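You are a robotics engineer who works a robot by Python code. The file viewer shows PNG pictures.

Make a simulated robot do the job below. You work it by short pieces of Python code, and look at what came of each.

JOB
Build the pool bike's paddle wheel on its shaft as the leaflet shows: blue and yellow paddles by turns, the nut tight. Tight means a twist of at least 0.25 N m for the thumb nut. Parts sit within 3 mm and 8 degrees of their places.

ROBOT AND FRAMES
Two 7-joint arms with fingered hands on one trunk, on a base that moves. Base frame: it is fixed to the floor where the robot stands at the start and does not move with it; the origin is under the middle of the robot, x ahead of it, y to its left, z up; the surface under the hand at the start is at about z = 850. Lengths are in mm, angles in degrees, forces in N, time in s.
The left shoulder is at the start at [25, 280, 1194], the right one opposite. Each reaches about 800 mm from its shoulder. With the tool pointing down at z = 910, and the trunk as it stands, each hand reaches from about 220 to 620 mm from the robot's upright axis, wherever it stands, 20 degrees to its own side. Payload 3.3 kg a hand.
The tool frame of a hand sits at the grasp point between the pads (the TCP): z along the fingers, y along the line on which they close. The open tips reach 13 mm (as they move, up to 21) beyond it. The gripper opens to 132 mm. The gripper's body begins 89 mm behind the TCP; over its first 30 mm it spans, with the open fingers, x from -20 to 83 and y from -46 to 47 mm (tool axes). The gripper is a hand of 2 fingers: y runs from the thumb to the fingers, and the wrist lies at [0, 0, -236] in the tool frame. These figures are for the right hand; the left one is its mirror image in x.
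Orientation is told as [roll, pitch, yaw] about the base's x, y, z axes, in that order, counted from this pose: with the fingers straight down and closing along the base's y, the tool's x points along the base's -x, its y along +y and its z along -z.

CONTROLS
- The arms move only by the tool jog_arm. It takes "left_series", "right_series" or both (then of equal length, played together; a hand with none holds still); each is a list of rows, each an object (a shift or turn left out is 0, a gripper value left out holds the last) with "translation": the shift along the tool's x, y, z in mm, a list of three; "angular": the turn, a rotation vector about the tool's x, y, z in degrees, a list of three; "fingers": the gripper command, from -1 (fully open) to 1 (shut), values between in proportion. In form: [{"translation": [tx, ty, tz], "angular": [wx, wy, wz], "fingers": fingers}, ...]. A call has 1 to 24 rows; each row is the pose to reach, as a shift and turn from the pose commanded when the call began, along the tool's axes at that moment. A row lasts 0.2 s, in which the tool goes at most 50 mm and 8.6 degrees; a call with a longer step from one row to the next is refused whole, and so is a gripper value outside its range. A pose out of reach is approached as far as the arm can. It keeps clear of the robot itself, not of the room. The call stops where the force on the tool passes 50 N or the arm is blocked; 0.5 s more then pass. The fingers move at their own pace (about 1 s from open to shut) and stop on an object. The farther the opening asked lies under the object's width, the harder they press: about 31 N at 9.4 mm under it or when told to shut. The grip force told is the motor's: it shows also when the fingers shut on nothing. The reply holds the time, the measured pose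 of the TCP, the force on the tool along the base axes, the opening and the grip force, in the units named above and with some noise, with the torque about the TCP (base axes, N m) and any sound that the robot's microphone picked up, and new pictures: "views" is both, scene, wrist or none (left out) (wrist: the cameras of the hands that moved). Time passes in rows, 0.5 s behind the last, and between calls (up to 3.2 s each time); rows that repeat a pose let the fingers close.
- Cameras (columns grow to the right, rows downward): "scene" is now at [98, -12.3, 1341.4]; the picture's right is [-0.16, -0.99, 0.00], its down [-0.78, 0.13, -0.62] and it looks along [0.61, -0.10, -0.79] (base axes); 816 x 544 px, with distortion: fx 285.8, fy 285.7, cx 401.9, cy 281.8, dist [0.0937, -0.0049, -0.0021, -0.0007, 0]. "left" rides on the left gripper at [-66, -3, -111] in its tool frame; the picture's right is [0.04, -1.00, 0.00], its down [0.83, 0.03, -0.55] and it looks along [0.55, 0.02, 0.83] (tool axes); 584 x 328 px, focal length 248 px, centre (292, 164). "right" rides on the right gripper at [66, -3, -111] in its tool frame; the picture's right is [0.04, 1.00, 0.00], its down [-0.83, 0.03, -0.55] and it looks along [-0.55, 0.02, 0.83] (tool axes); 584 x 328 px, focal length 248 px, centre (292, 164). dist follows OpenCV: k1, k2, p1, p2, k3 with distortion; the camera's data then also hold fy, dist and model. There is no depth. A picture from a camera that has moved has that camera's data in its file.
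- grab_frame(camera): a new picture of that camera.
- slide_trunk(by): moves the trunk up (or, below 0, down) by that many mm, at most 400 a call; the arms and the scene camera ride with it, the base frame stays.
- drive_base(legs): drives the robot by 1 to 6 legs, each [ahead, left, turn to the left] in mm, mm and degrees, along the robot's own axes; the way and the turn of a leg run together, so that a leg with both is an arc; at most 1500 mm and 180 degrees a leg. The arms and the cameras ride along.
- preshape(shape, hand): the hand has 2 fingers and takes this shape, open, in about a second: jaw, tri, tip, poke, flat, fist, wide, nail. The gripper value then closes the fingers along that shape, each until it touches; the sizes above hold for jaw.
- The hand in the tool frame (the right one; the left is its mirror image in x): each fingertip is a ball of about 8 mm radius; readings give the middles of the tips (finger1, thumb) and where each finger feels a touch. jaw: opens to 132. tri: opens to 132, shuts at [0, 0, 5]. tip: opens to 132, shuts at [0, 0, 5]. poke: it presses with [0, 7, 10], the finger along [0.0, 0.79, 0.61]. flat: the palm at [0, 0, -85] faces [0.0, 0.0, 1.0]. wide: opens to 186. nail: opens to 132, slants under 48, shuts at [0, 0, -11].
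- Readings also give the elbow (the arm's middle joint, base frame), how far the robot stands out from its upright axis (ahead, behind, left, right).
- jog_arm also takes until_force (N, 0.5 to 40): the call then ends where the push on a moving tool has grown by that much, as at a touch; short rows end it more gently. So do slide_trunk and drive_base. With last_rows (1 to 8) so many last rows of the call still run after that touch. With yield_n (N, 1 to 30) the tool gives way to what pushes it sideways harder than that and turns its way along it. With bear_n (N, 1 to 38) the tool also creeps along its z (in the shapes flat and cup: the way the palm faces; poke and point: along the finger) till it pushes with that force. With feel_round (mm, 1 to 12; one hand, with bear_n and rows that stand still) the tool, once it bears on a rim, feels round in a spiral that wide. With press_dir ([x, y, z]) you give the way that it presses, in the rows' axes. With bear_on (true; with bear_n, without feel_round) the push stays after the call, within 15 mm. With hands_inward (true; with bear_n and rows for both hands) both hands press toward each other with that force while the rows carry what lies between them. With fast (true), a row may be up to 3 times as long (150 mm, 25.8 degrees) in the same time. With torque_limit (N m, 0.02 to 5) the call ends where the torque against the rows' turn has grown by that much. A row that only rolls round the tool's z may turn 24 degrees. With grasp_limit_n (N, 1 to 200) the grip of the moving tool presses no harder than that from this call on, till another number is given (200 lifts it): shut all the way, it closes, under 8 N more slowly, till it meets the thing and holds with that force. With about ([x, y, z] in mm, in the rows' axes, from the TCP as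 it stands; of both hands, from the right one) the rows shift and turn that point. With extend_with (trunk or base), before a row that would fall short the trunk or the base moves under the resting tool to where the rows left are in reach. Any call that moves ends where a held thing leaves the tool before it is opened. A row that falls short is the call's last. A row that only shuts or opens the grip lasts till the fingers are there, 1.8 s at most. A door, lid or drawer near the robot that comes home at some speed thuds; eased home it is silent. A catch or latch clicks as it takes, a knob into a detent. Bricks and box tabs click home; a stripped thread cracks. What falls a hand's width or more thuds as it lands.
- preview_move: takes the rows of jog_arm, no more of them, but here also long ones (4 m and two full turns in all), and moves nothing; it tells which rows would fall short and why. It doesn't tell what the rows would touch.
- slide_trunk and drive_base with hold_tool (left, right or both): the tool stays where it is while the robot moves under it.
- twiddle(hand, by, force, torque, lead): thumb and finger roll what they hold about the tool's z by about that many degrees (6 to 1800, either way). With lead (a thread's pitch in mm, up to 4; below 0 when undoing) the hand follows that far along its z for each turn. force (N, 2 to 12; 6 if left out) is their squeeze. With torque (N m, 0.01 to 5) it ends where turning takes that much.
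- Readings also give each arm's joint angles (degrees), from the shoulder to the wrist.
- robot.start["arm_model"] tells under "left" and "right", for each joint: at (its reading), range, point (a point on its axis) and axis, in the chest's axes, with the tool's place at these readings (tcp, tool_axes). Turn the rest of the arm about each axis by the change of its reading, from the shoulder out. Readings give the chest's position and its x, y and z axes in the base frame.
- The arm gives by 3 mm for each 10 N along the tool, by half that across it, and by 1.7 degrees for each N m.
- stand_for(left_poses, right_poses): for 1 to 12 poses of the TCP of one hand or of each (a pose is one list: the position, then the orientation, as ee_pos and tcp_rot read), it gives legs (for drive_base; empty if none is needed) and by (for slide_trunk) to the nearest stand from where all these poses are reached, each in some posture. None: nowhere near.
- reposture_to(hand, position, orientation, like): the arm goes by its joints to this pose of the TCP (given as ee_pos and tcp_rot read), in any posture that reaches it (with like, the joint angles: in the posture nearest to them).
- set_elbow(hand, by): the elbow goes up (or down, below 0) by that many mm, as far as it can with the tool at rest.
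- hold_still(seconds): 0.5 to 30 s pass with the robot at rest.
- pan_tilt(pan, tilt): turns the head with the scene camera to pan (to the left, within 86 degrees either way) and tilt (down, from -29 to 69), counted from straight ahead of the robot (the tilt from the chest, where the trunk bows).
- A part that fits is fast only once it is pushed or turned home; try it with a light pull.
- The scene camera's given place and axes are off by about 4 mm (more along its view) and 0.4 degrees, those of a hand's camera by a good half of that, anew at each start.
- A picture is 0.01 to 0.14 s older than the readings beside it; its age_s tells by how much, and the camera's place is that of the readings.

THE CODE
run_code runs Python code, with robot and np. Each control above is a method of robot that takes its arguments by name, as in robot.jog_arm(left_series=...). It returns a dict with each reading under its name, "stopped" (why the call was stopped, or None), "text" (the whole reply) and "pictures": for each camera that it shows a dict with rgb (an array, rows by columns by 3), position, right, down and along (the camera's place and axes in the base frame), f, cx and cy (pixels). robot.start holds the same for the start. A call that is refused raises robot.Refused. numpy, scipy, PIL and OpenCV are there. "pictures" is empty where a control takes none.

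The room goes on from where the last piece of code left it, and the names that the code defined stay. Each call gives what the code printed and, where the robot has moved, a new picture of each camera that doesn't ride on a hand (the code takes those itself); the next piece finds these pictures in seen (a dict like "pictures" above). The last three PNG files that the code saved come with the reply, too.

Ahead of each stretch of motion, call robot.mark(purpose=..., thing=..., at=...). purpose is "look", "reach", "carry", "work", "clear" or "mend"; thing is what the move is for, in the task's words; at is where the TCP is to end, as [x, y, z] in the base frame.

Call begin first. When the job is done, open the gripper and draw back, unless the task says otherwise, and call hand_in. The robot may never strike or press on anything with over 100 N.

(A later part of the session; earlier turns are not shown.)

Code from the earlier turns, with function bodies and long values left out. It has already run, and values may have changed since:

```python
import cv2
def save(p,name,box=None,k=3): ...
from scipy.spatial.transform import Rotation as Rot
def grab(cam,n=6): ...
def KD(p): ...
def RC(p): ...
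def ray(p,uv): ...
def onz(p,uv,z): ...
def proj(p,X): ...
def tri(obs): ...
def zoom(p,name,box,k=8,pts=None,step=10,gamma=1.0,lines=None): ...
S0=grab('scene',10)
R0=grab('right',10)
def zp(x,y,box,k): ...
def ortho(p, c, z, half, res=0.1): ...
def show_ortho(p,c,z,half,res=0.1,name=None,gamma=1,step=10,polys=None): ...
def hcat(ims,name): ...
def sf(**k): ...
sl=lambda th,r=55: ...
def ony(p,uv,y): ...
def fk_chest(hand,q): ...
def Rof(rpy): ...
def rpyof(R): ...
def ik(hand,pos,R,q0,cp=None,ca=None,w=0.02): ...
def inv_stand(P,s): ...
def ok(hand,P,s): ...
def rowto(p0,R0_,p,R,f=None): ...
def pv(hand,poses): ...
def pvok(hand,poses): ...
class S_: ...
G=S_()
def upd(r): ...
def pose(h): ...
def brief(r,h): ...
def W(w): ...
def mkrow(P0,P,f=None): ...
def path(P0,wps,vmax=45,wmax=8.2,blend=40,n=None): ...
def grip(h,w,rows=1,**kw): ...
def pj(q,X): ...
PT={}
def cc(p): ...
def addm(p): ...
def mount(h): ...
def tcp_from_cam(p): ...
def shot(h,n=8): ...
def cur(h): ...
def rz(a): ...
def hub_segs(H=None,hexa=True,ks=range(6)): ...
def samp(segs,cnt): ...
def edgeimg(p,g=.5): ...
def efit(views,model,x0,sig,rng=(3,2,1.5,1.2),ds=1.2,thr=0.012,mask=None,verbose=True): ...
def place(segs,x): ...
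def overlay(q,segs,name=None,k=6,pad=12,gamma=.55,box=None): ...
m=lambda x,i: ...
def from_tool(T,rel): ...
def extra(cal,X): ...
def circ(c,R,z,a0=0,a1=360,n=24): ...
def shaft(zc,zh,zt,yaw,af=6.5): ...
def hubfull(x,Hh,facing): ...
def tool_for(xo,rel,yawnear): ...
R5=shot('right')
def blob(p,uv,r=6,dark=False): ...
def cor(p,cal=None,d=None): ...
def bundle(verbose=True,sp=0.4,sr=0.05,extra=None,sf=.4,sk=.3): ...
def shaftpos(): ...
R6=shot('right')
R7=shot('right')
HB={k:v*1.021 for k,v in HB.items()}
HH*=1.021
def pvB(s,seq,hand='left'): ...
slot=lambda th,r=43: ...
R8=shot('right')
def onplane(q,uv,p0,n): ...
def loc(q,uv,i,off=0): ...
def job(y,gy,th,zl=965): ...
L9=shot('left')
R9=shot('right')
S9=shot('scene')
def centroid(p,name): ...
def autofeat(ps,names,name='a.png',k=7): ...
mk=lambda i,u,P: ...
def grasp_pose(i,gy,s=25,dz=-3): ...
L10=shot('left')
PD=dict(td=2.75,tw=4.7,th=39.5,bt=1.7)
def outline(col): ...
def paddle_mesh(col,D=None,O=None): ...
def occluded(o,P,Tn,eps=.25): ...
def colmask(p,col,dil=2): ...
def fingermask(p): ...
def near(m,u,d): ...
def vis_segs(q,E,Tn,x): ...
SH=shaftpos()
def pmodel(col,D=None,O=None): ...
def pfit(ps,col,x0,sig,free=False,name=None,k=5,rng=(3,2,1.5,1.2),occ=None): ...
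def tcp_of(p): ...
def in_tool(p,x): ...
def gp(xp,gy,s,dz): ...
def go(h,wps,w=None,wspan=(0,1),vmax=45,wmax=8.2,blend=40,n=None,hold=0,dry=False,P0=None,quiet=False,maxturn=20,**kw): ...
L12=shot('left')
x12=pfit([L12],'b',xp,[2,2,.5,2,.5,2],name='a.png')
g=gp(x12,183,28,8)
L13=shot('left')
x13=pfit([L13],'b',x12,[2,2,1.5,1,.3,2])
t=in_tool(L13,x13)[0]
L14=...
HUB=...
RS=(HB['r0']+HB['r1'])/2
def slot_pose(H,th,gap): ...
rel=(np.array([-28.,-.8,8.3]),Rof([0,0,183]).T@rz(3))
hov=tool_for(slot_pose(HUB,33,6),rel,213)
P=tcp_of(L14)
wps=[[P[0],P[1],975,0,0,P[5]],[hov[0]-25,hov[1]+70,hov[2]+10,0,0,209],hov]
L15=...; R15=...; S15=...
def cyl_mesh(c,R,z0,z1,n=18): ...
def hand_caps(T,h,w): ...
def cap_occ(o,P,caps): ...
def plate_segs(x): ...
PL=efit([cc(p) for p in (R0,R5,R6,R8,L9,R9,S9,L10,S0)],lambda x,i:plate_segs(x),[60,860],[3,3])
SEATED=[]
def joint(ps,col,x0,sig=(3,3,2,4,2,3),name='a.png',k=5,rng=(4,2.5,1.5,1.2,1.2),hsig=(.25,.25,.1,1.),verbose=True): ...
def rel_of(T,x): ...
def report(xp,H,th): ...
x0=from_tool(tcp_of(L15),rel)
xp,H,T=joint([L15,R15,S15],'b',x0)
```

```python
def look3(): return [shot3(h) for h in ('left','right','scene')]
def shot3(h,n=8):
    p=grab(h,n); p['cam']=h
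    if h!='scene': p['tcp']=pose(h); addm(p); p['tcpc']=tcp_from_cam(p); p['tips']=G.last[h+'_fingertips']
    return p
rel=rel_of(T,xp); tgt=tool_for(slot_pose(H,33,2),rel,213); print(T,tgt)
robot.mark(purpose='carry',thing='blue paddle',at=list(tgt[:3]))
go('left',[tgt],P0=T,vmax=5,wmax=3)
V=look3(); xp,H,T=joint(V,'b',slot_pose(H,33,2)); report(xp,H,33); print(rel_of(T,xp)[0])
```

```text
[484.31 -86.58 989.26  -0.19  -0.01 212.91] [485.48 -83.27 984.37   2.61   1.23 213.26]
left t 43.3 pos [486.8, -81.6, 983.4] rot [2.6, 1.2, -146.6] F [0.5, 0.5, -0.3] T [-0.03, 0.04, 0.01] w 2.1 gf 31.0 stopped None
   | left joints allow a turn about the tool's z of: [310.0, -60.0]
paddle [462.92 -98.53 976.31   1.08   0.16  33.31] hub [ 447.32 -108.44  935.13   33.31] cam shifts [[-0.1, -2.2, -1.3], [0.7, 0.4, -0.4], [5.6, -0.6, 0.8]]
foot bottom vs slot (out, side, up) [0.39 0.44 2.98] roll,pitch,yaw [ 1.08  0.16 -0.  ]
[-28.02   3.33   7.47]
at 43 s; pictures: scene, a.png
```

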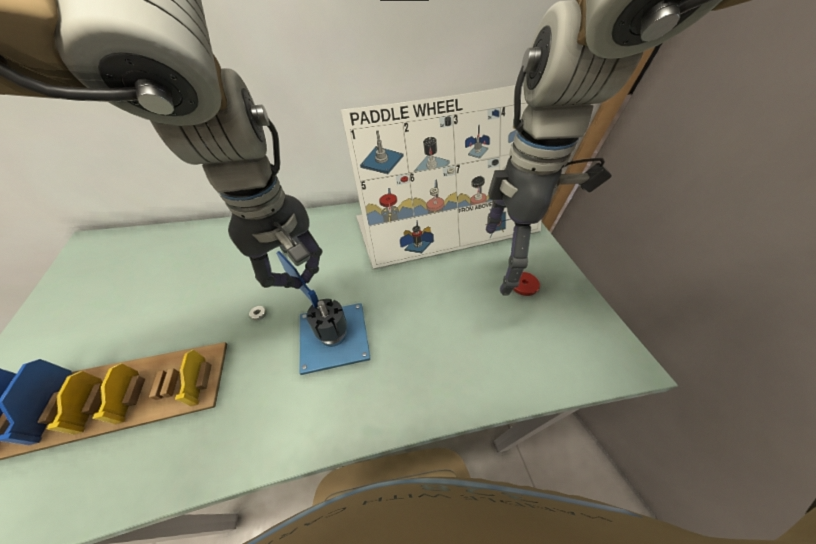

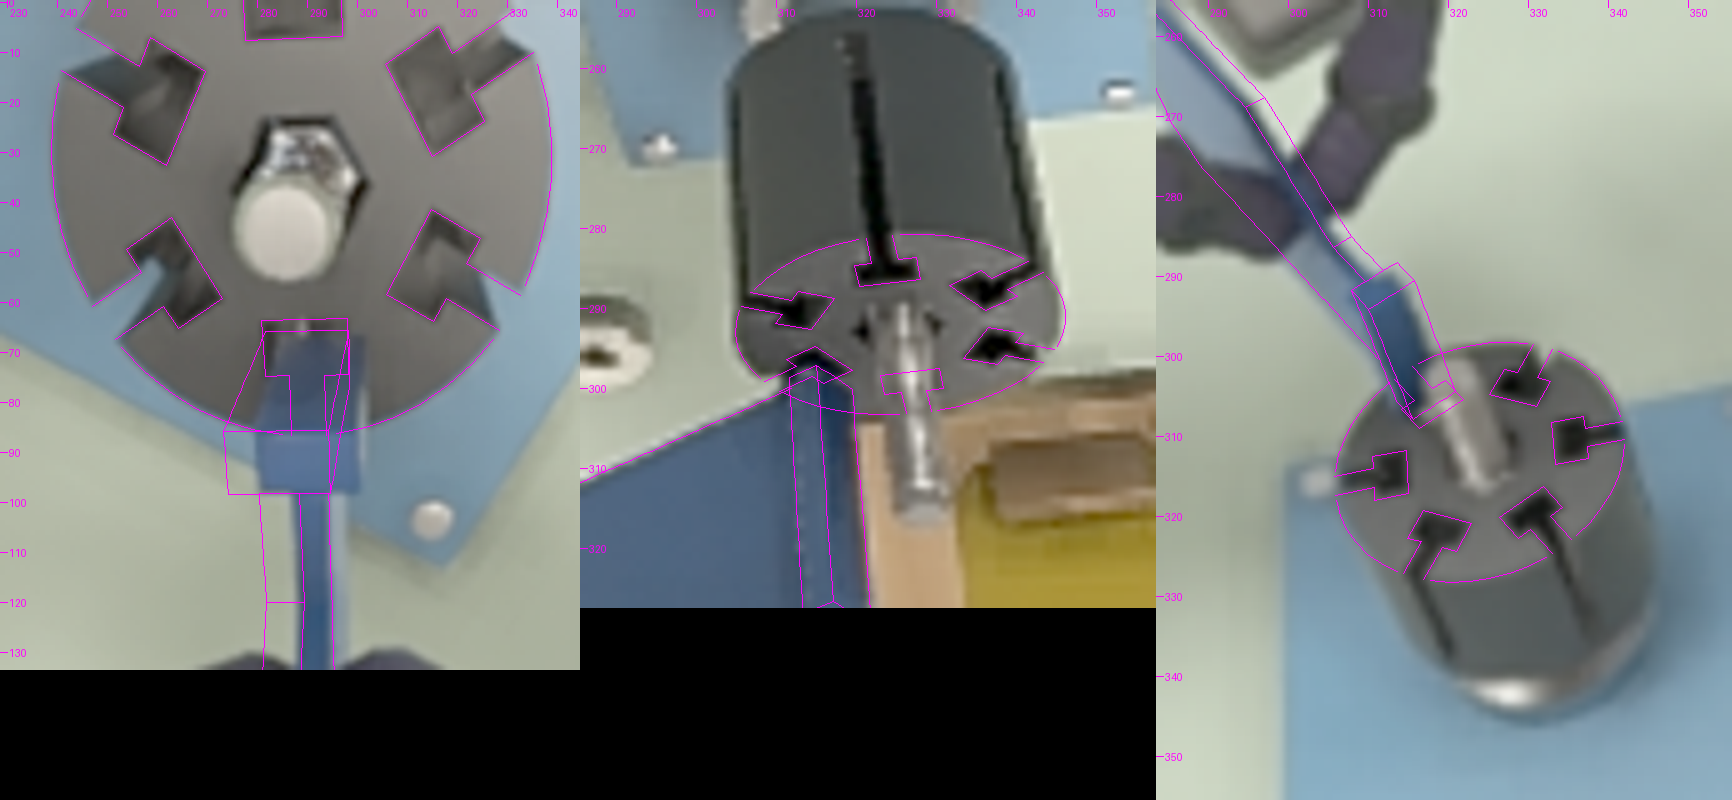

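```python
def measure(col,th,rel,V=None,name='a.png',**kw):
    V=look3() if V is None else V
    x0=from_tool(tcp_of(V[0]),rel); x0[5]=th+(x0[5]-th+180)%360-180
    xp,H,T=joint(V,col,x0,name=name,**kw); e,ang=report(xp,H,th); r=rel_of(T,xp); print('in hand',r[0],'T',T)
    G.V=V; return xp,H,T,r
print('old pictures'); measure('b',33,rel,V,name=None)
print('new pictures'); xp,H,T,rel2=measure('b',33,rel)
```

```text
old pictures
paddle [462.53 -96.68 975.33   0.04   0.01  33.43] hub [ 447.72 -108.91  935.25   33.14] cam shifts [[-1.2, -0.9, -1.4], [0.1, 0.2, -0.0], [2.5, 1.1, -0.7]]
foot bottom vs slot (out, side, up) [1.09 2.17 1.88] roll,pitch,yaw [0.04 0.01 0.3 ]
in hand [-27.59  -0.22   8.45] T [485.32 -81.5  984.42   2.59   1.32 213.33]
new pictures
paddle [462.53 -96.63 975.3    0.    -0.01  33.45] hub [ 447.71 -108.87  935.24   33.15] cam shifts [[-1.2, -1.0, -1.5], [0.1, 0.2, -0.0], [2.8, 0.8, -0.7]]
foot bottom vs slot (out, side, up) [1.12 2.14 1.86] roll,pitch,yaw [ 0.   -0.01  0.3 ]
in hand [-27.73  -0.19   8.53] T [485.42 -81.34 984.46   2.59   1.31 213.34]
at 43 s; pictures: a.png
```

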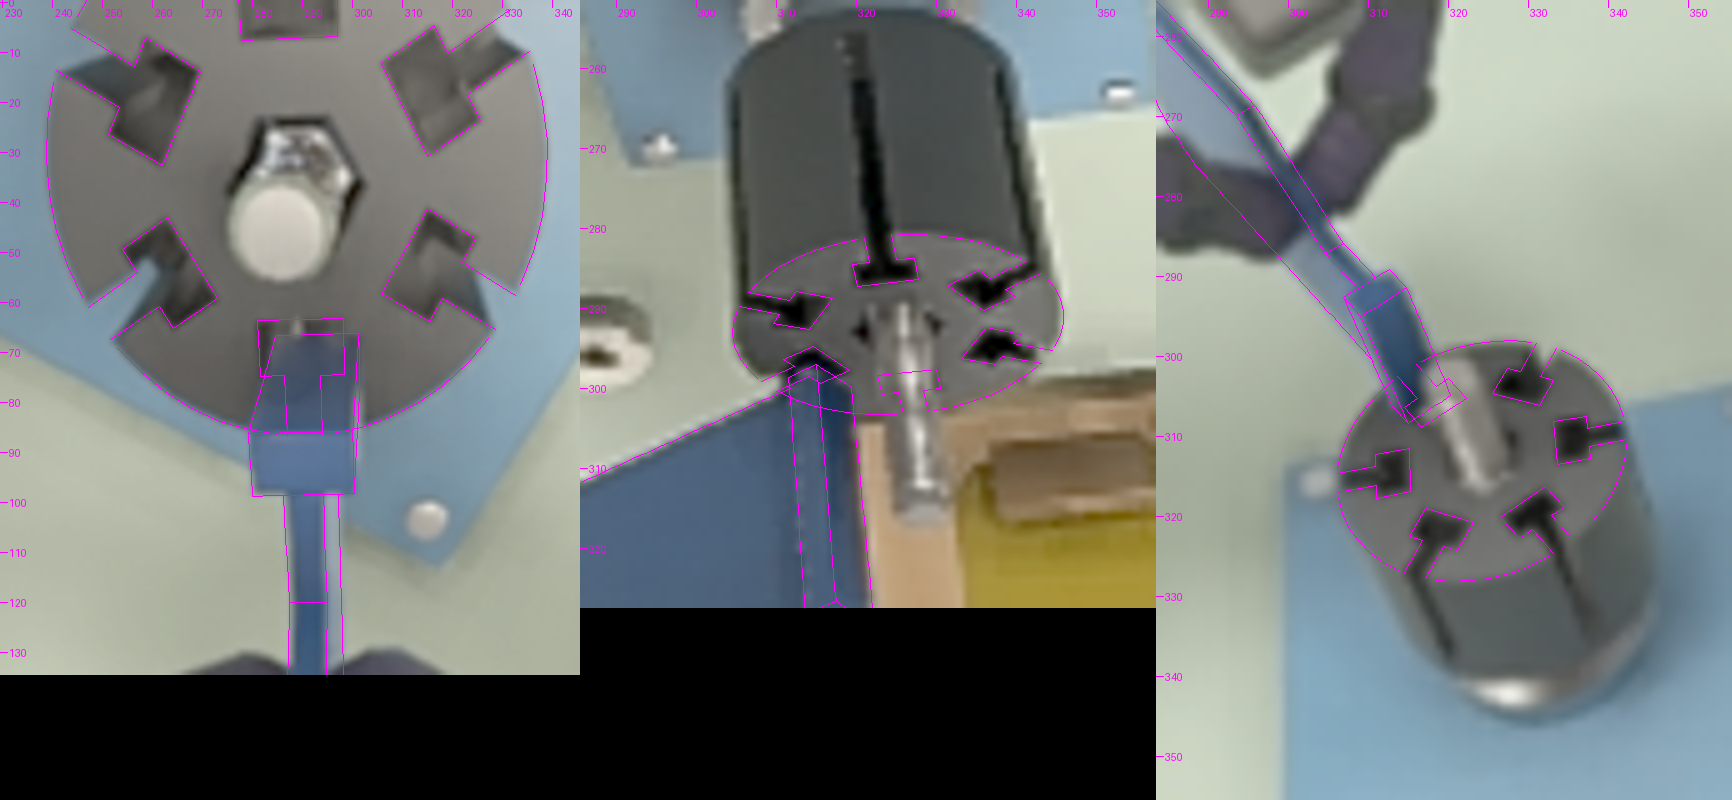

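```python
rel=rel2; tgt=tool_for(slot_pose(H,33,1.2),rel,213); print(T,tgt)
robot.mark(purpose='carry',thing='blue paddle',at=list(tgt[:3]))
go('left',[tgt],P0=T,vmax=4,wmax=3,hold=1)
xp,H,T,rel=measure('b',33,rel)
```

```text
[485.42 -81.34 984.46   2.59   1.31 213.34] [485.74 -83.86 983.8    2.6    1.31 213.04]
left t 44.3 pos [487.4, -85.2, 981.8] rot [2.8, 1.7, -147.1] F [0.1, 1.5, 0.6] T [-0.02, -0.03, 0.03] w 2.1 gf 31.4 stopped None
   | left joints allow a turn about the tool's z of: [310.0, -60.0]
paddle [463.39 -99.6  974.45   0.05  -0.4   32.85] hub [ 447.67 -108.8   935.22   33.15] cam shifts [[-0.4, -0.1, -1.3], [0.0, 0.1, -0.0], [3.1, 0.2, -0.5]]
foot bottom vs slot (out, side, up) [ 0.47 -0.86  1.04] roll,pitch,yaw [ 0.05 -0.4  -0.3 ]
in hand [-27.62  -0.11   8.54] T [486.19 -84.46 983.75   2.8    1.58 212.93]
at 44 s; pictures: scene, a.png
```

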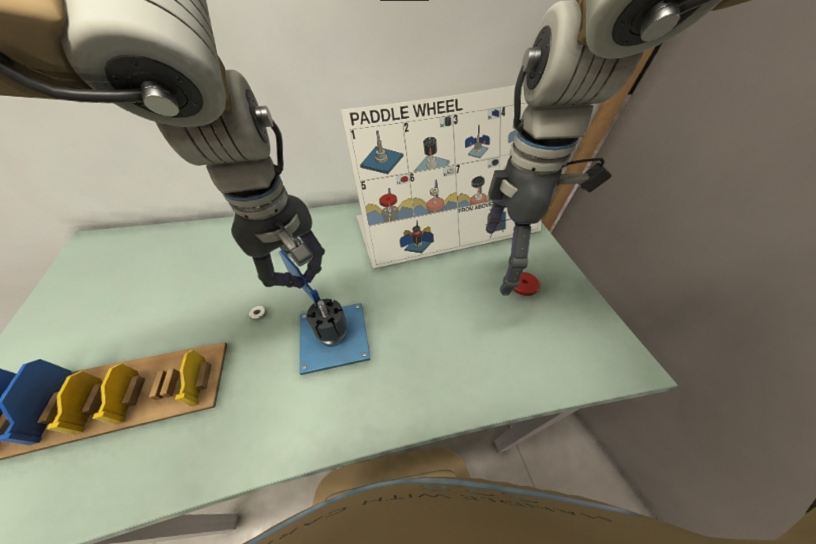

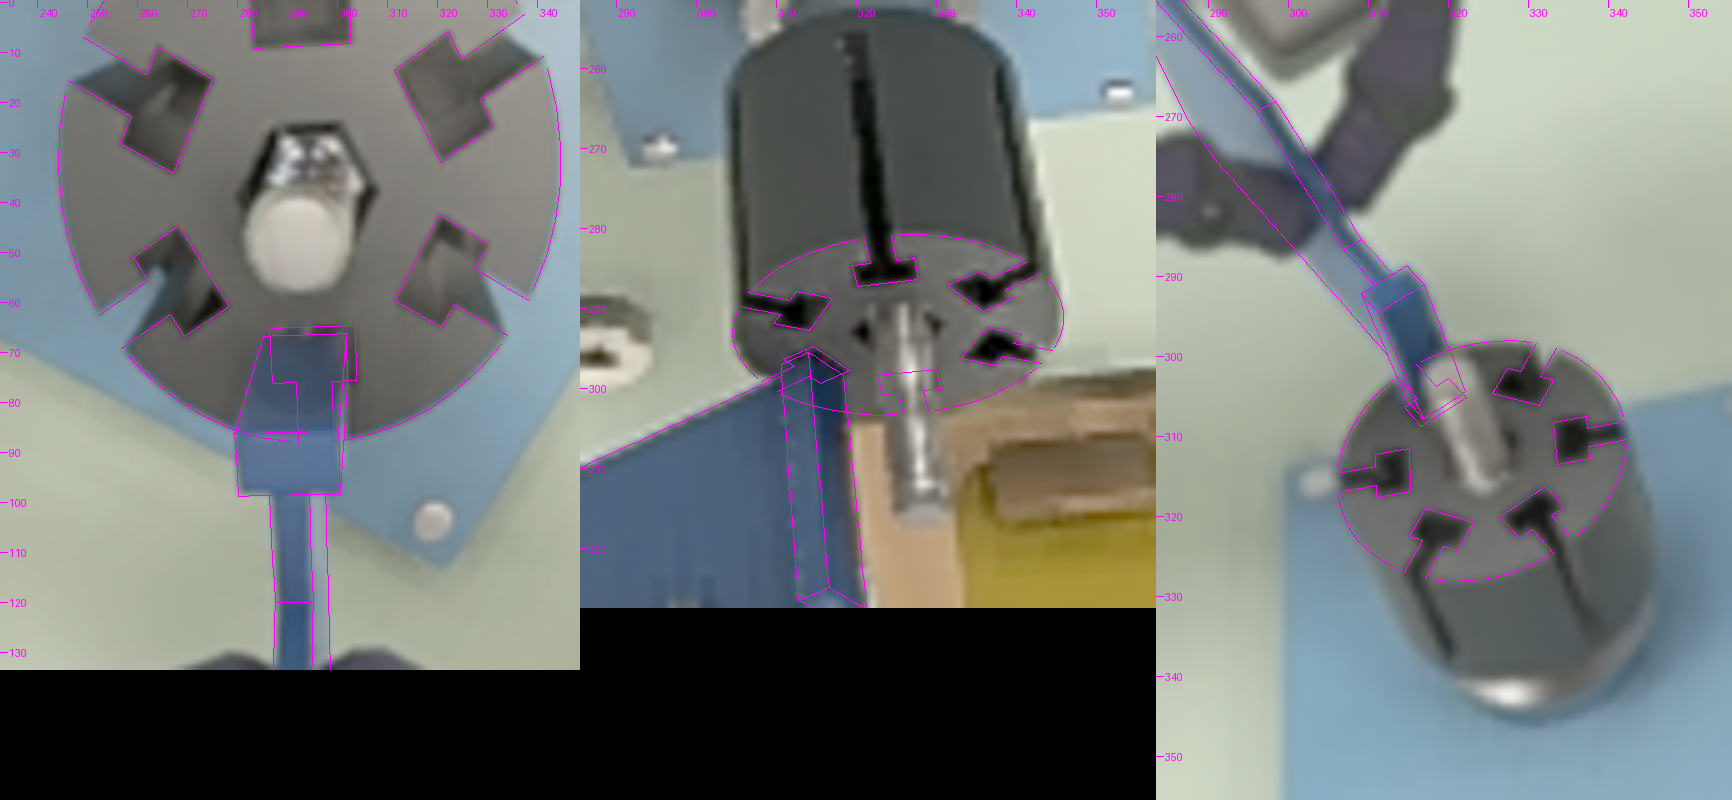

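```python
def insert(th,H,T,rel,force=4,depth=43,frac=1.):
    a=tool_for(slot_pose(H,th,0),rel,T[5]); a[3:]=T[3:]+(a[3:]-T[3:])*frac
    # keep the foot's bottom on the slot for the orientation chosen
    Rt=Rof(a[3:]); bot=rel[0]+rel[1]@[0,0,-PD['th']]; sp=slot_pose(H,th,0); a[:3]=np.r_[sp[:2],H[2]+.3]-Rt@bot
    rows=[a]+[a-[0,0,d,0,0,0] for d in (1.5,3.5,7,12,17,22,27,32,36,39,41,depth) if d<=depth]
    r=upd(robot.jog_arm(left_series=[mkrow(T,q) for q in rows],until_force=force)); brief(r,'left'); print('sank',a[2]-pose('left')[2]); return a
robot.mark(purpose='carry',thing='blue paddle',at=[T[0],T[1],T[2]-41])
a=insert(33,H,T,rel,frac=.5)
xp,H2,T,rel=measure('b',33,rel)
```

```text
left t 47.6 pos [485.9, -83.6, 940.7] rot [2.6, 1.0, -146.8] F [-0.1, -0.1, 0.6] T [0.01, 0.02, 0.0] w 2.1 gf 30.7 stopped stopped in row 13 (left hand): the force on the tool changed by as much as was asked; the commanded pose now lies on the row's line, as far along as the tool got
   | left joints allow a turn about the tool's z of: [310.0, -60.0]
   | stopped in row 13 (left hand): the force on the tool changed by as much as was asked; the commanded pose now lies on the row's line, as far along as the tool got
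sank 42.21496386717399
paddle [462.22 -98.63 935.04   0.06   1.6   32.82] hub [ 446.88 -109.    935.37   33.36] cam shifts [[0.2, 0.0, -1.4], [-0.1, 0.1, 0.0], [2.3, 1.0, -0.5]]
foot bottom vs slot (out, side, up) [ -0.54   0.27 -38.51] roll,pitch,yaw [ 0.06  1.6  -0.54]
in hand [-27.36  -0.37   7.1 ] T [485.02 -83.73 942.63   2.76   1.01 213.22]
at 48 s; pictures: scene, a.png
```

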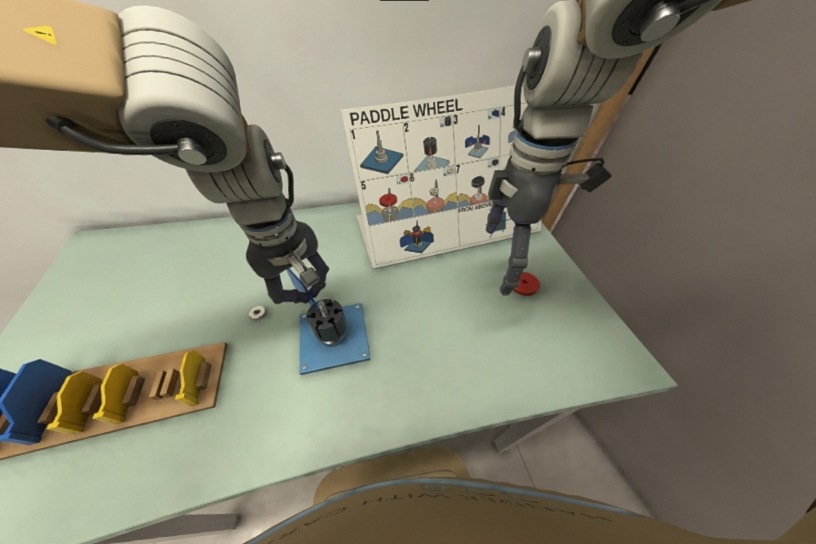

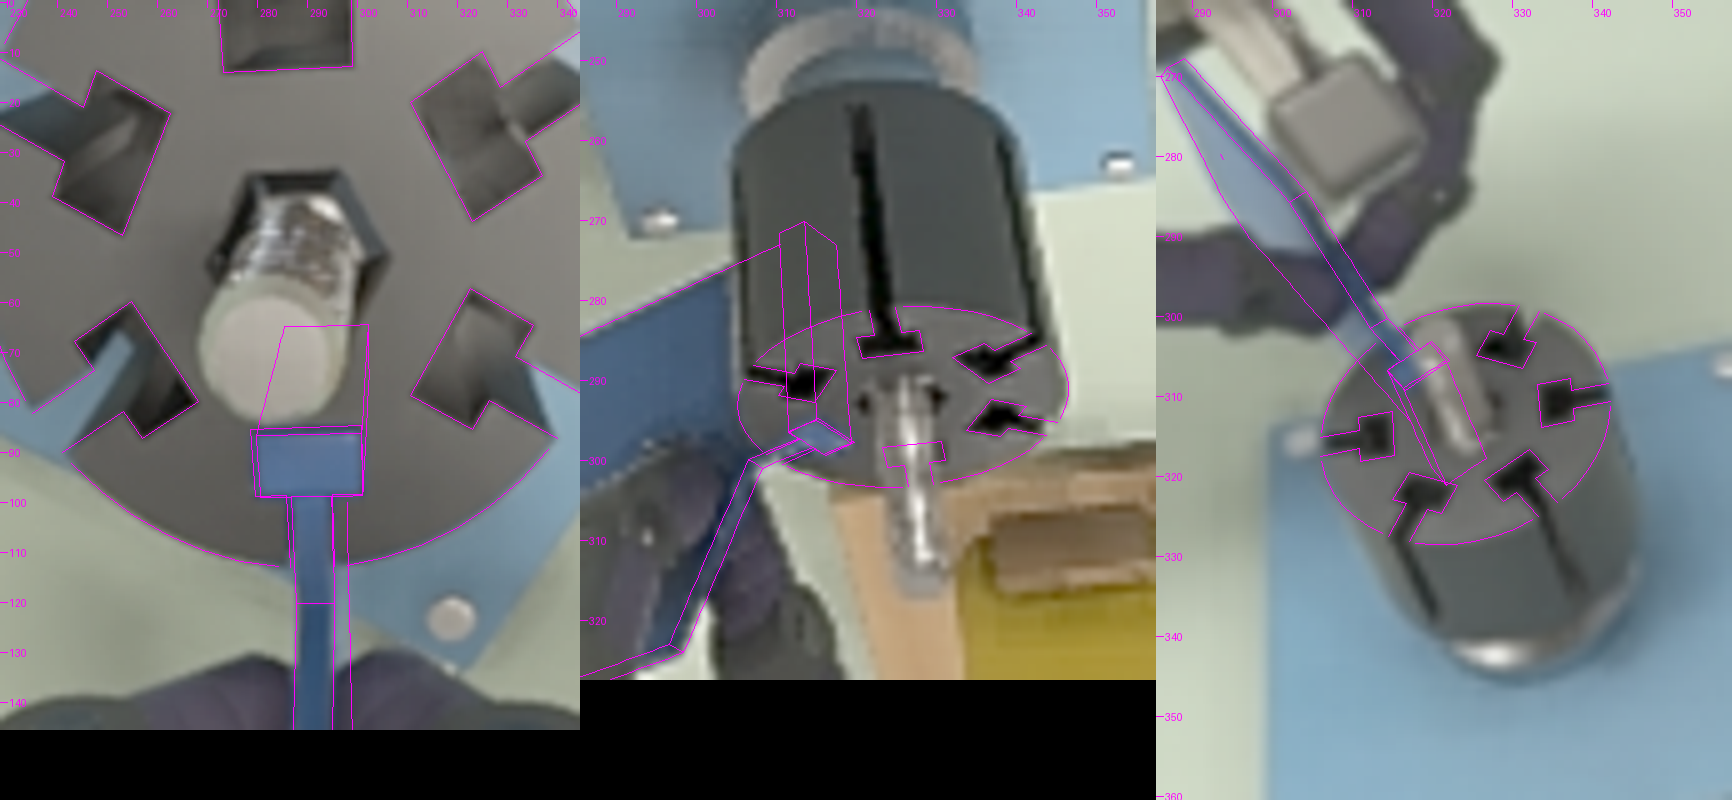

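```python
_path=path
def path(P0,wps,vmax=45,wmax=8.2,blend=40,n=None,v0=8,v1=4,ka=.7,kd=.42):
    pts=[np.array(P0,float)]+[np.array(w,float) for w in wps]; dense=[pts[0]]
    def seg(a,b):
        for t in np.linspace(0,1,60)[1:]: dense.append(a+(b-a)*t)
    for i in range(1,len(pts)-1):
        a,b,c=pts[i-1:i+2]; la=np.linalg.norm((b-a)[:3])+1e-6; lc=np.linalg.norm((c-b)[:3])+1e-6
        bl=blend[i-1] if np.ndim(blend) else blend; bi,bo=bl if np.ndim(bl) else (bl,bl)
        s=b+(a-b)*min(.5,bi/la); e=b+(c-b)*min(.5,bo/lc); seg(dense[-1],s)
        for t in np.linspace(0,1,40)[1:]: dense.append((1-t)**2*s+2*t*(1-t)*b+t*t*e)
    seg(dense[-1],pts[-1]); D=np.array(dense); d=np.diff(D,axis=0)
    dl=np.linalg.norm(d[:,:3],axis=1); da=np.linalg.norm(d[:,3:],axis=1); e=np.maximum(dl,da*3); s=np.cumsum(e)-e/2; rem=e.sum()-s
    v=np.minimum(vmax,np.minimum(v0+ka*s,v1+kd*rem))
    c=np.r_[0,np.cumsum(np.maximum(np.maximum(dl/v,da/wmax),da*3/np.minimum(v0+ka*s,v1+kd*rem))+1e-9)]
    N=max(int(np.ceil(c[-1])),n or 1)
    return np.array([[np.interp(x,c,D[:,j]) for j in range(6)] for x in np.arange(1,N+1)/N*c[-1]])
path2=path
def path(P0,wps,vmax=45,wmax=8.2,blend=40,n=None):
    global_bl=blend
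    if isinstance(blend,list): 
        class B(list): pass
    return path2(P0,wps,vmax,wmax,np.array([b if np.ndim(b) else (b,b) for b in blend],float) if isinstance(blend,list) else blend,n)
SEATED.append(('b',xp.copy())); HUB[:3]=[447.4,-108.9,935.25]
def to_next(i,col,gy,s,dz,T,zup=990,thing=None):
    g=gp(np.r_[PT['T%d'%i],0,0,3],gy,s,dz); up=T.copy(); up[2]=zup+8; up[3:5]=0
    d=g[5]-T[5]
    wps=[up,[g[0],g[1],max(972,g[2]+62),0,0,g[5]],g]
    return g,wps
g,wps=to_next(1,'b',183,30,12,T)
print(go('left',wps,P0=T,blend=[(18,50),(70,30)],maxturn=40,dry=True))
Q=path(T,wps,blend=[(18,50),(70,30)]); print(Q.round(0))
```

```text
16 rows; every row is in reach
True
[[485. -84. 954.   2.   1. 213.]
 [485. -84. 975.   1.   0. 213.]
 [478. -58. 995.   0.   0. 211.]
 [467. -16. 993.   0.   0. 208.]
 [456.  25. 990.   0.   0. 204.]
 [444.  67. 987.   0.   0. 201.]
 [433. 108. 984.   0.   0. 197.]
 [422. 150. 981.   0.   0. 194.]
 [411. 191. 978.   0.   0. 190.]
 [399. 233. 975.   0.   0. 187.]
 [391. 265. 965.   0.   0. 184.]
 [387. 280. 948.   0.   0. 183.]
 [386. 281. 932.   0.   0. 183.]
 [386. 281. 922.   0.   0. 183.]
 [386. 281. 915.   0.   0. 183.]
 [386. 281. 910.   0.   0. 183.]]
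at 48 s; pictures: scene
```

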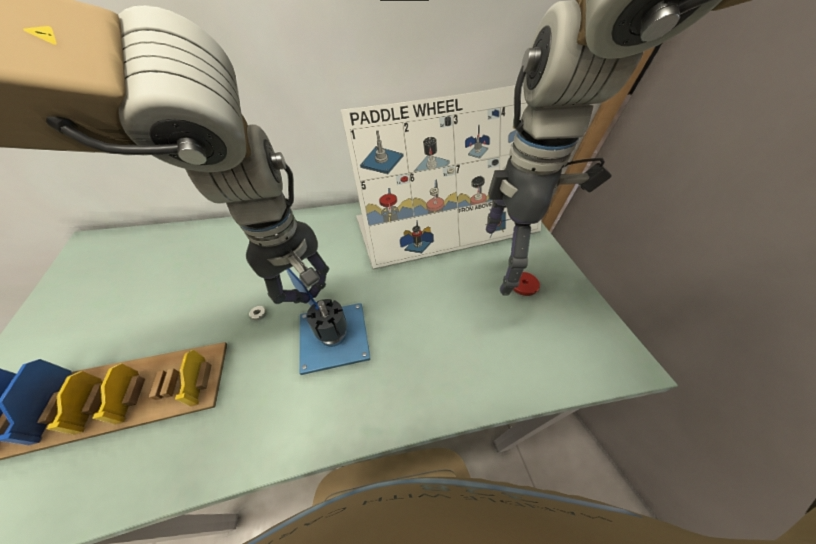

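```python
def to_next(i,gy,s,dz,T,zup=1008):
    g=gp(np.r_[PT['T%d'%i],0,0,3],gy,s,dz); up=T.copy(); up[2]=zup; up[3:5]=0
    return g,[up,[g[0],g[1],g[2]+75,0,0,g[5]],g]
def fetch(i,col,gy,s,dz,T,maxturn,nm):
    g,wps=to_next(i,gy,s,dz,T)
    assert go('left',wps,P0=T,blend=[(16,45),(70,28)],maxturn=maxturn,dry=True)
    robot.mark(purpose='clear',thing=G.held,at=list(wps[0][:3]))
    grip('left',17)
    G.rel_shots=look3()
    robot.mark(purpose='reach',thing=nm,at=list(g[:3]))
    go('left',wps,P0=T,blend=[(16,45),(70,28)],maxturn=maxturn)
    L=shot3('left'); x=pfit([L],col,np.r_[PT['T%d'%i],0,0,3],[2,2,1.5,1,.3,2],name='a.png',rng=(6,4,2.5,1.5,1.2)); save(L,'b.png',k=2); rel=in_tool(L,x); print(rel[0]); return L,x,rel
G.held='blue paddle'
L,x,rel=fetch(1,'b',183,30,12,T,40,'blue paddle')
```

```text
16 rows; every row is in reach
left t 48.7 pos [486.8, -84.8, 941.4] rot [2.7, 1.1, -146.8] F [0.0, -0.6, 0.1] T [0.0, -0.05, 0.01] w 18.0 gf 0.0 stopped None
   | left joints allow a turn about the tool's z of: [310.0, -60.0]
left t 52.7 pos [388.7, 279.5, 907.4] rot [0.3, 0.2, -177.1] F [-0.2, -0.6, 0.5] T [-0.02, 0.01, 0.03] w 17.5 gf 0.2 stopped None
   | left joints allow a turn about the tool's z of: [210.0, -130.0]
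fit [355.36 280.74 898.47  -0.14   0.17   3.19] +- [0.15 0.03 0.36 0.29 0.24 0.16] n [166] med px 0.3
[-31.8   -1.76  10.01]
at 53 s; pictures: scene, a.png, b.png
```

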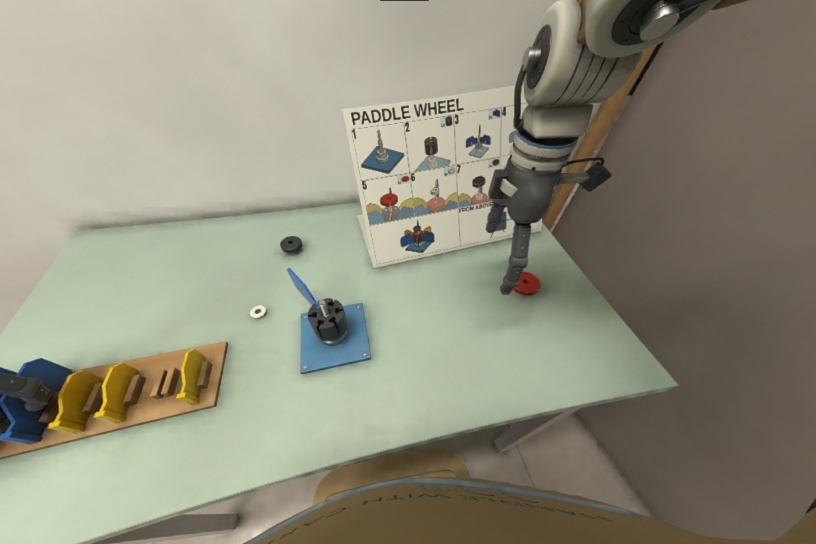

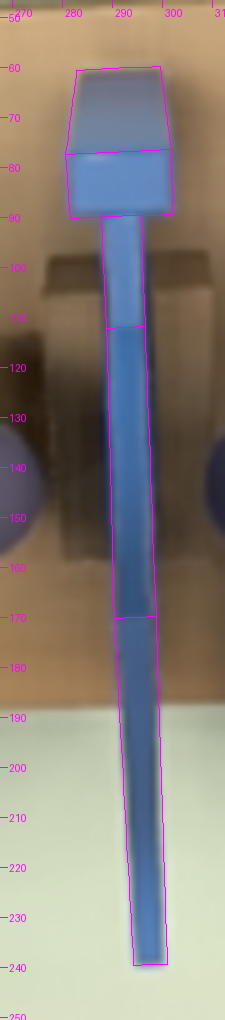

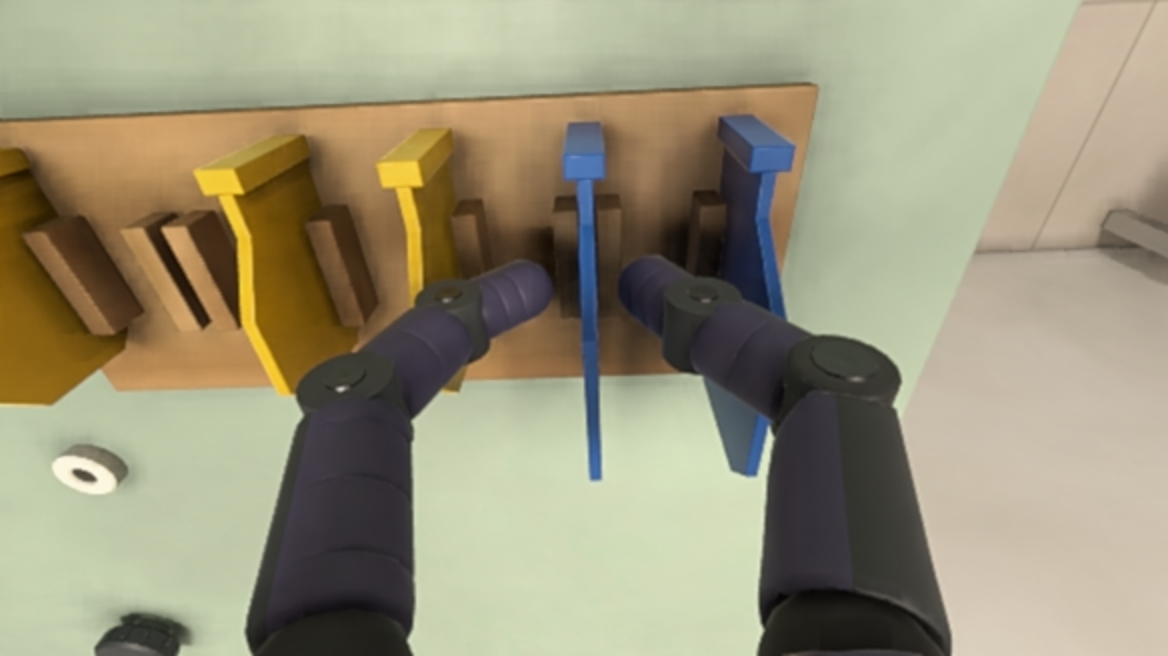

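```python
REL1=(np.array([-27.6,-.1,8.5]),Rof([2.6,1.3,213.3]).T@rz(33.4))
def bring(col,th,yaw,x,L,zc,maxturn,roll=2.8,gap=5,via=None,nm='blue paddle',zl=985):
    grip('left',0)
    L2=shot3('left'); x2=pfit([L2],col,from_tool(tcp_of(L2),in_tool(L,x)),[2,2,1,1,.3,2]); rl=in_tool(L2,x2); print(rl[0],G.last.get('left_touch'))
    assert G.last['left_grasp_force']>20 and 0.8<G.last['left_grip_width']<5
    # the blade rolls a little about the tool's x once free of the rack
    Rr=Rot.from_rotvec(np.radians([roll,0,0])).as_matrix(); c=np.array([0,0,4.])
    rl=(c+Rr@(rl[0]-c),Rr@rl[1])
    hov=tool_for(slot_pose(HUB,th,gap),rl,yaw); P=tcp_of(L2); print('hover',hov)
    top=hov.copy(); top[2]=max(zc,hov[2]+12)
    up=P.copy(); up[2]=zl
    wps=[up]+([via] if via is not None else [])+[top,hov]; bl=[(25,40)]+([(60,60)] if via is not None else [])+[(40,min(18,(top[2]-hov[2])/2))]
    G.plan=(wps,P,bl,maxturn,rl)
    assert go('left',wps,P0=P,blend=bl,maxturn=maxturn,dry=True)
    robot.mark(purpose='carry',thing=nm,at=list(hov[:3]))
    go('left',wps,P0=P,blend=bl,maxturn=maxturn,hold=2)
    return measure(col,th,rl,rng=(6,4,2.5,1.5,1.2,1.2))
print(Rot.from_matrix(REL1[1]@(Rof([0,0,183]).T@rz(3)).T).as_rotvec(degrees=True))
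xp,H,T,rel=bring('b',-87,93,x,L,1032,100,roll=2.8,via=[425,20,1035,0,0,125])
```

```text
[ 2.6  -1.3  -0.13]
left t 54.1 pos [388.6, 279.5, 907.2] rot [0.3, 0.1, -177.1] F [-0.6, -0.1, -0.1] T [-0.02, -0.01, 0.0] w 2.3 gf 30.9 stopped None
   | left joints allow a turn about the tool's z of: [210.0, -130.0]
fit [355.96 280.5  898.59   2.2    3.13   2.99] +- [0.17 0.03 0.57 0.07 0.47 0.05] n [194] med px 0.2
[-31.19  -1.63   9.72] [[0.2, 1.8, 4.0], [0.0, -2.1, 2.5]]
hover [ 449.23 -157.42  990.04    5.18    3.37   93.38]
19 rows; every row is in reach
left t 59.4 pos [450.2, -158.2, 987.8] rot [5.3, 3.1, 93.3] F [0.2, 0.5, 0.1] T [0.02, 0.02, 0.0] w 2.3 gf 31.1 stopped None
   | left joints allow a turn about the tool's z of: [120.0, -170.0]
paddle [ 447.21 -125.29  978.02   -1.52   -1.03  -86.65] hub [ 446.74 -108.9   935.2    33.42] cam shifts [[0.3, -1.8, -1.4], [0.7, 0.7, -0.1], [-1.9, -2.1, 0.7]]
foot bottom vs slot (out, side, up) [-0.91 -1.53  4.64] roll,pitch,yaw [-1.52 -1.03 -0.07]
in hand [-30.27  -1.87   8.77] T [ 447.93 -155.05  988.53    5.28    3.07   93.43]
at 59 s; pictures: scene, a.png
```

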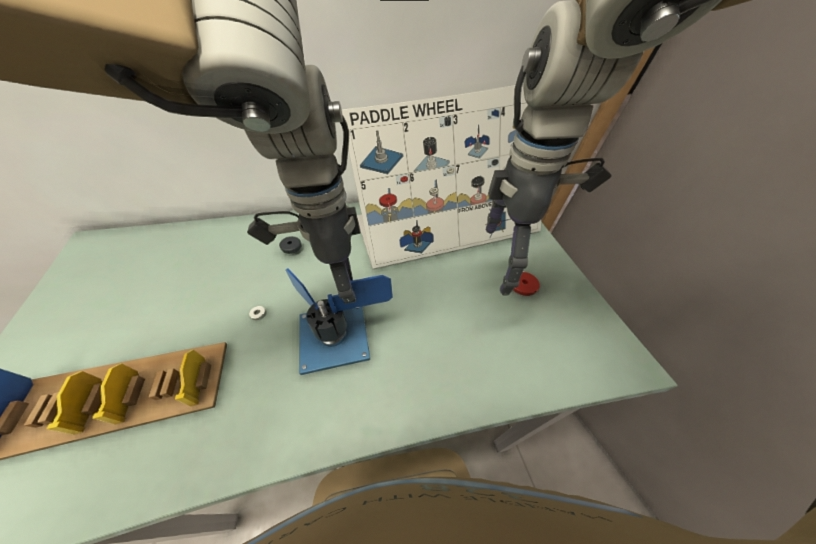

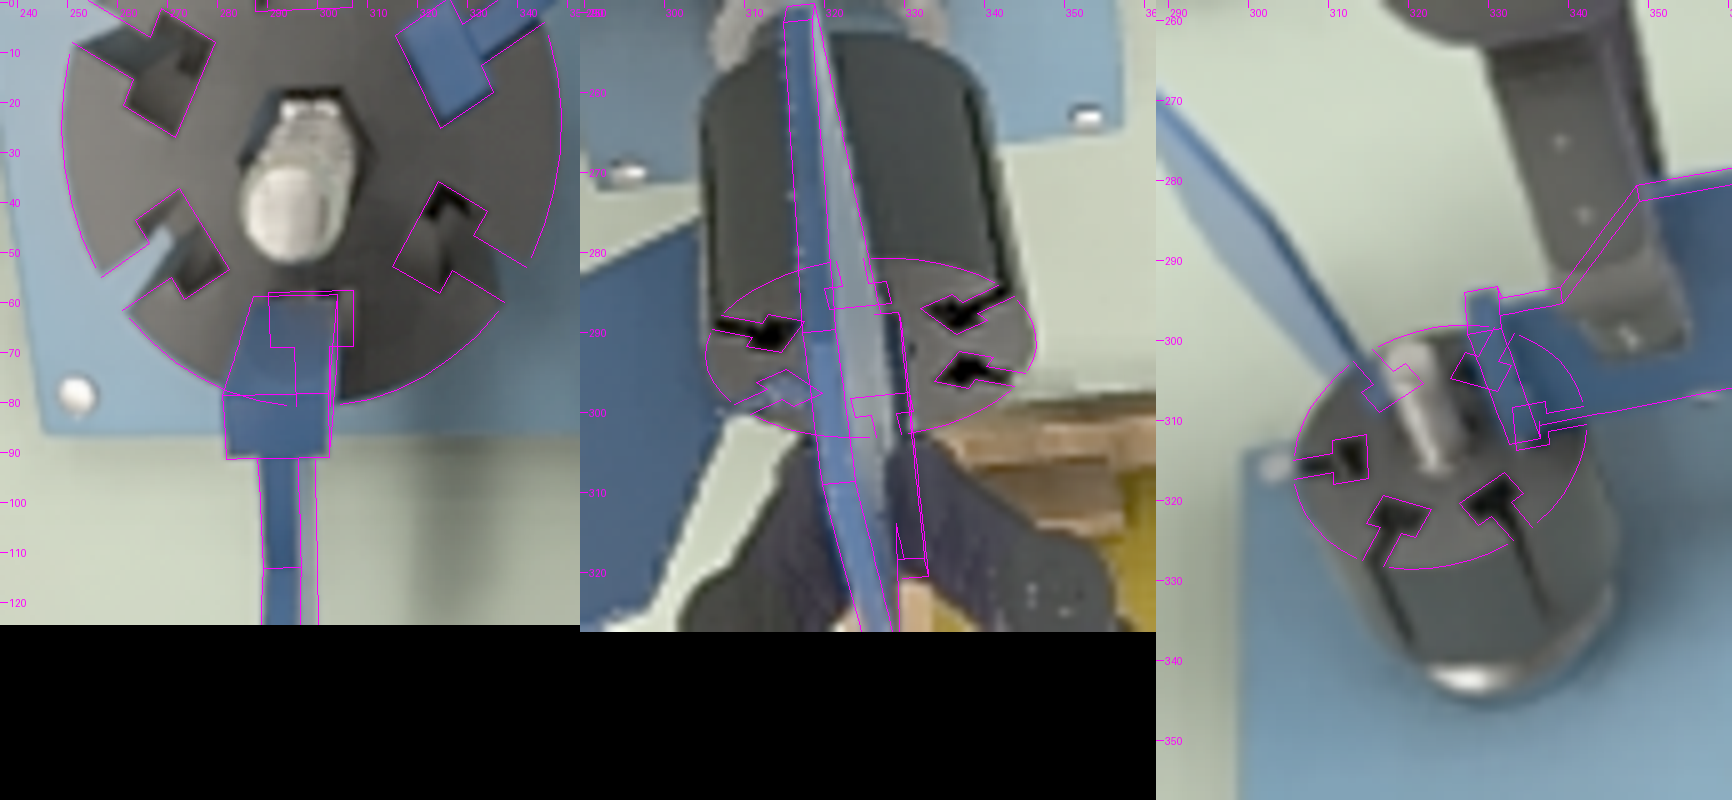

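```python
def centre(col,th,H,T,rel,nm,gap=1.5):
    tgt=tool_for(slot_pose(H,th,gap),rel,T[5])
    robot.mark(purpose='carry',thing=nm,at=list(tgt[:3]))
    go('left',[tgt],P0=T,vmax=4,wmax=3,hold=1)
    return measure(col,th,rel)
def finish(col,th,xp,H,T,rel,nm):
    e,ang=report(xp,H,th)
    if np.abs(e[:2]).max()<1.2 and np.abs(ang).max()<1.5:
        robot.mark(purpose='carry',thing=nm,at=[T[0],T[1],T[2]-40])
        insert(th,H,T,rel,frac=.5)
        return measure(col,th,rel)
    print('NOT inserted'); return xp,H,T,rel
xp,H,T,rel=centre('b',-87,H,T,rel,'blue paddle')
xp,H,T,rel=finish('b',-87,xp,H,T,rel,'blue paddle')
```

```text
left t 60.1 pos [449.0, -158.8, 984.9] rot [3.8, 2.3, 93.3] F [0.7, 0.3, 0.4] T [-0.01, 0.0, 0.02] w 2.3 gf 30.6 stopped None
   | left joints allow a turn about the tool's z of: [100.0, -170.0]
paddle [ 447.8  -127.41  975.85   -0.24    0.17  -86.7 ] hub [ 446.76 -109.13  935.3    33.43] cam shifts [[0.1, -1.1, -1.8], [1.0, 0.9, 0.2], [-3.2, -1.4, 0.9]]
foot bottom vs slot (out, side, up) [ 0.21 -0.22  2.35] roll,pitch,yaw [-0.24  0.17 -0.13]
in hand [-30.86  -1.79   8.8 ] T [ 448.33 -157.94  985.9     3.85    2.15   93.25]
foot bottom vs slot (out, side, up) [ 0.21 -0.22  2.35] roll,pitch,yaw [-0.24  0.17 -0.13]
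left t 63.4 pos [451.1, -159.3, 942.5] rot [3.8, 2.1, 93.3] F [0.2, 1.5, 0.7] T [0.01, -0.01, 0.02] w 2.6 gf 31.4 stopped stopped in row 13 (left hand): the force on the tool changed by as much as was asked; the commanded pose now lies on the row's line, as far along as the tool got
   | left joints allow a turn about the tool's z of: [70.0, -170.0]
   | stopped in row 13 (left hand): the force on the tool changed by as much as was asked; the commanded pose now lies on the row's line, as far along as the tool got
sank 41.38695289681175
paddle [ 448.35 -127.31  935.18   -0.28    1.68  -86.42] hub [ 446.72 -108.84  935.39   33.52] cam shifts [[0.6, -3.0, -1.1], [1.7, 1.2, -0.1], [0.1, -4.8, 0.9]]
foot bottom vs slot (out, side, up) [ -0.57   0.31 -38.39] roll,pitch,yaw [-0.28  1.68  0.05]
in hand [-29.61  -1.78   7.2 ] T [ 448.8  -156.63  943.63    3.87    2.24   93.39]
at 63 s; pictures: scene, a.png
```

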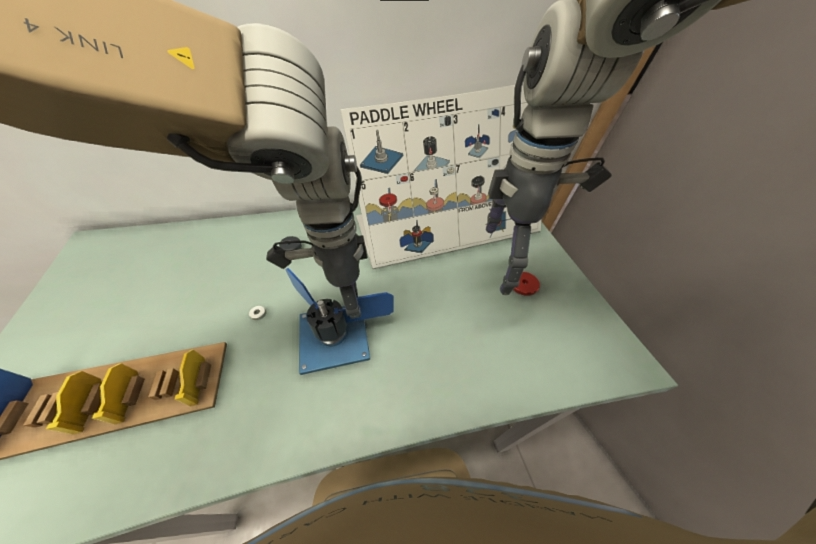

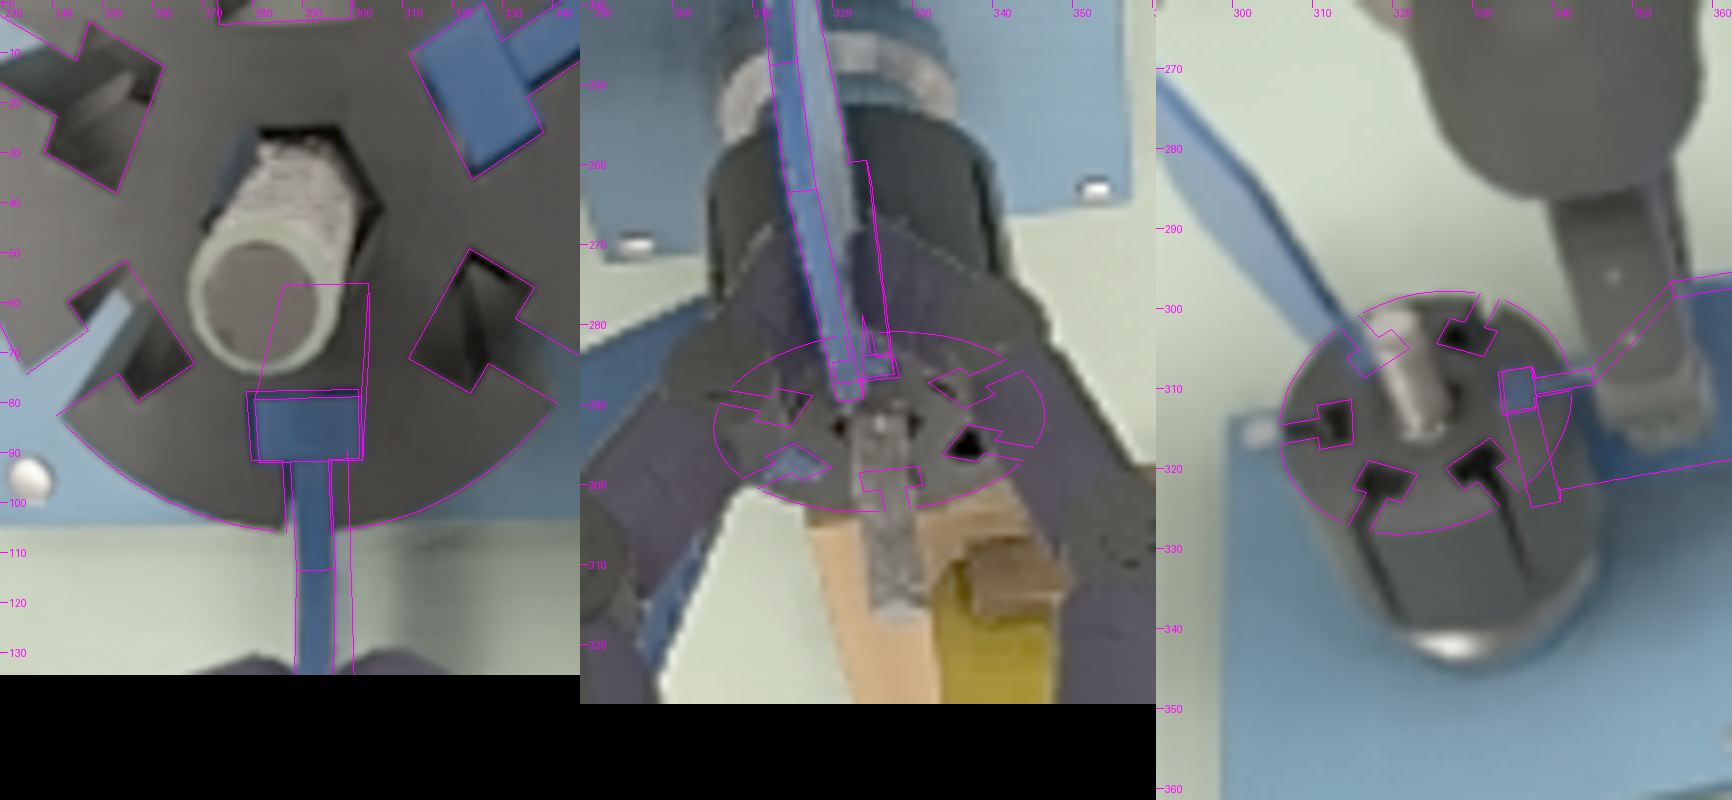

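```python
SEATED.append(('b',xp.copy())); HUB[:3]=[447.0,-108.9,935.3]
L,x,rel=fetch(0,'b',3,28,8,T,100,'blue paddle')
```

```text
19 rows; left hand would fall short: row 14 (row 14: joint 3, 5 at its end (1 is at the shoulder); short by 13.0 mm and 2.0 degrees; another posture of the arm reaches the last pose; with extend_with the robot looks for a place from which the rows are in reach)
Traceback (most recent call last):
  File "code47", line 3, in <module>
    L,x,rel=fetch(0,'b',3,28,8,T,100,'blue paddle')
            ~~~~~^^^^^^^^^^^^^^^^^^^^^^^^^^^^^^^^^^
  File "code44", line 7, in fetch
    assert go('left',wps,P0=T,blend=[(16,45),(70,28)],maxturn=maxturn,dry=True)
           ~~^^^^^^^^^^^^^^^^^^^^^^^^^^^^^^^^^^^^^^^^^^^^^^^^^^^^^^^^^^^^^^^^^^
AssertionError
at 63 s; pictures: scene
```

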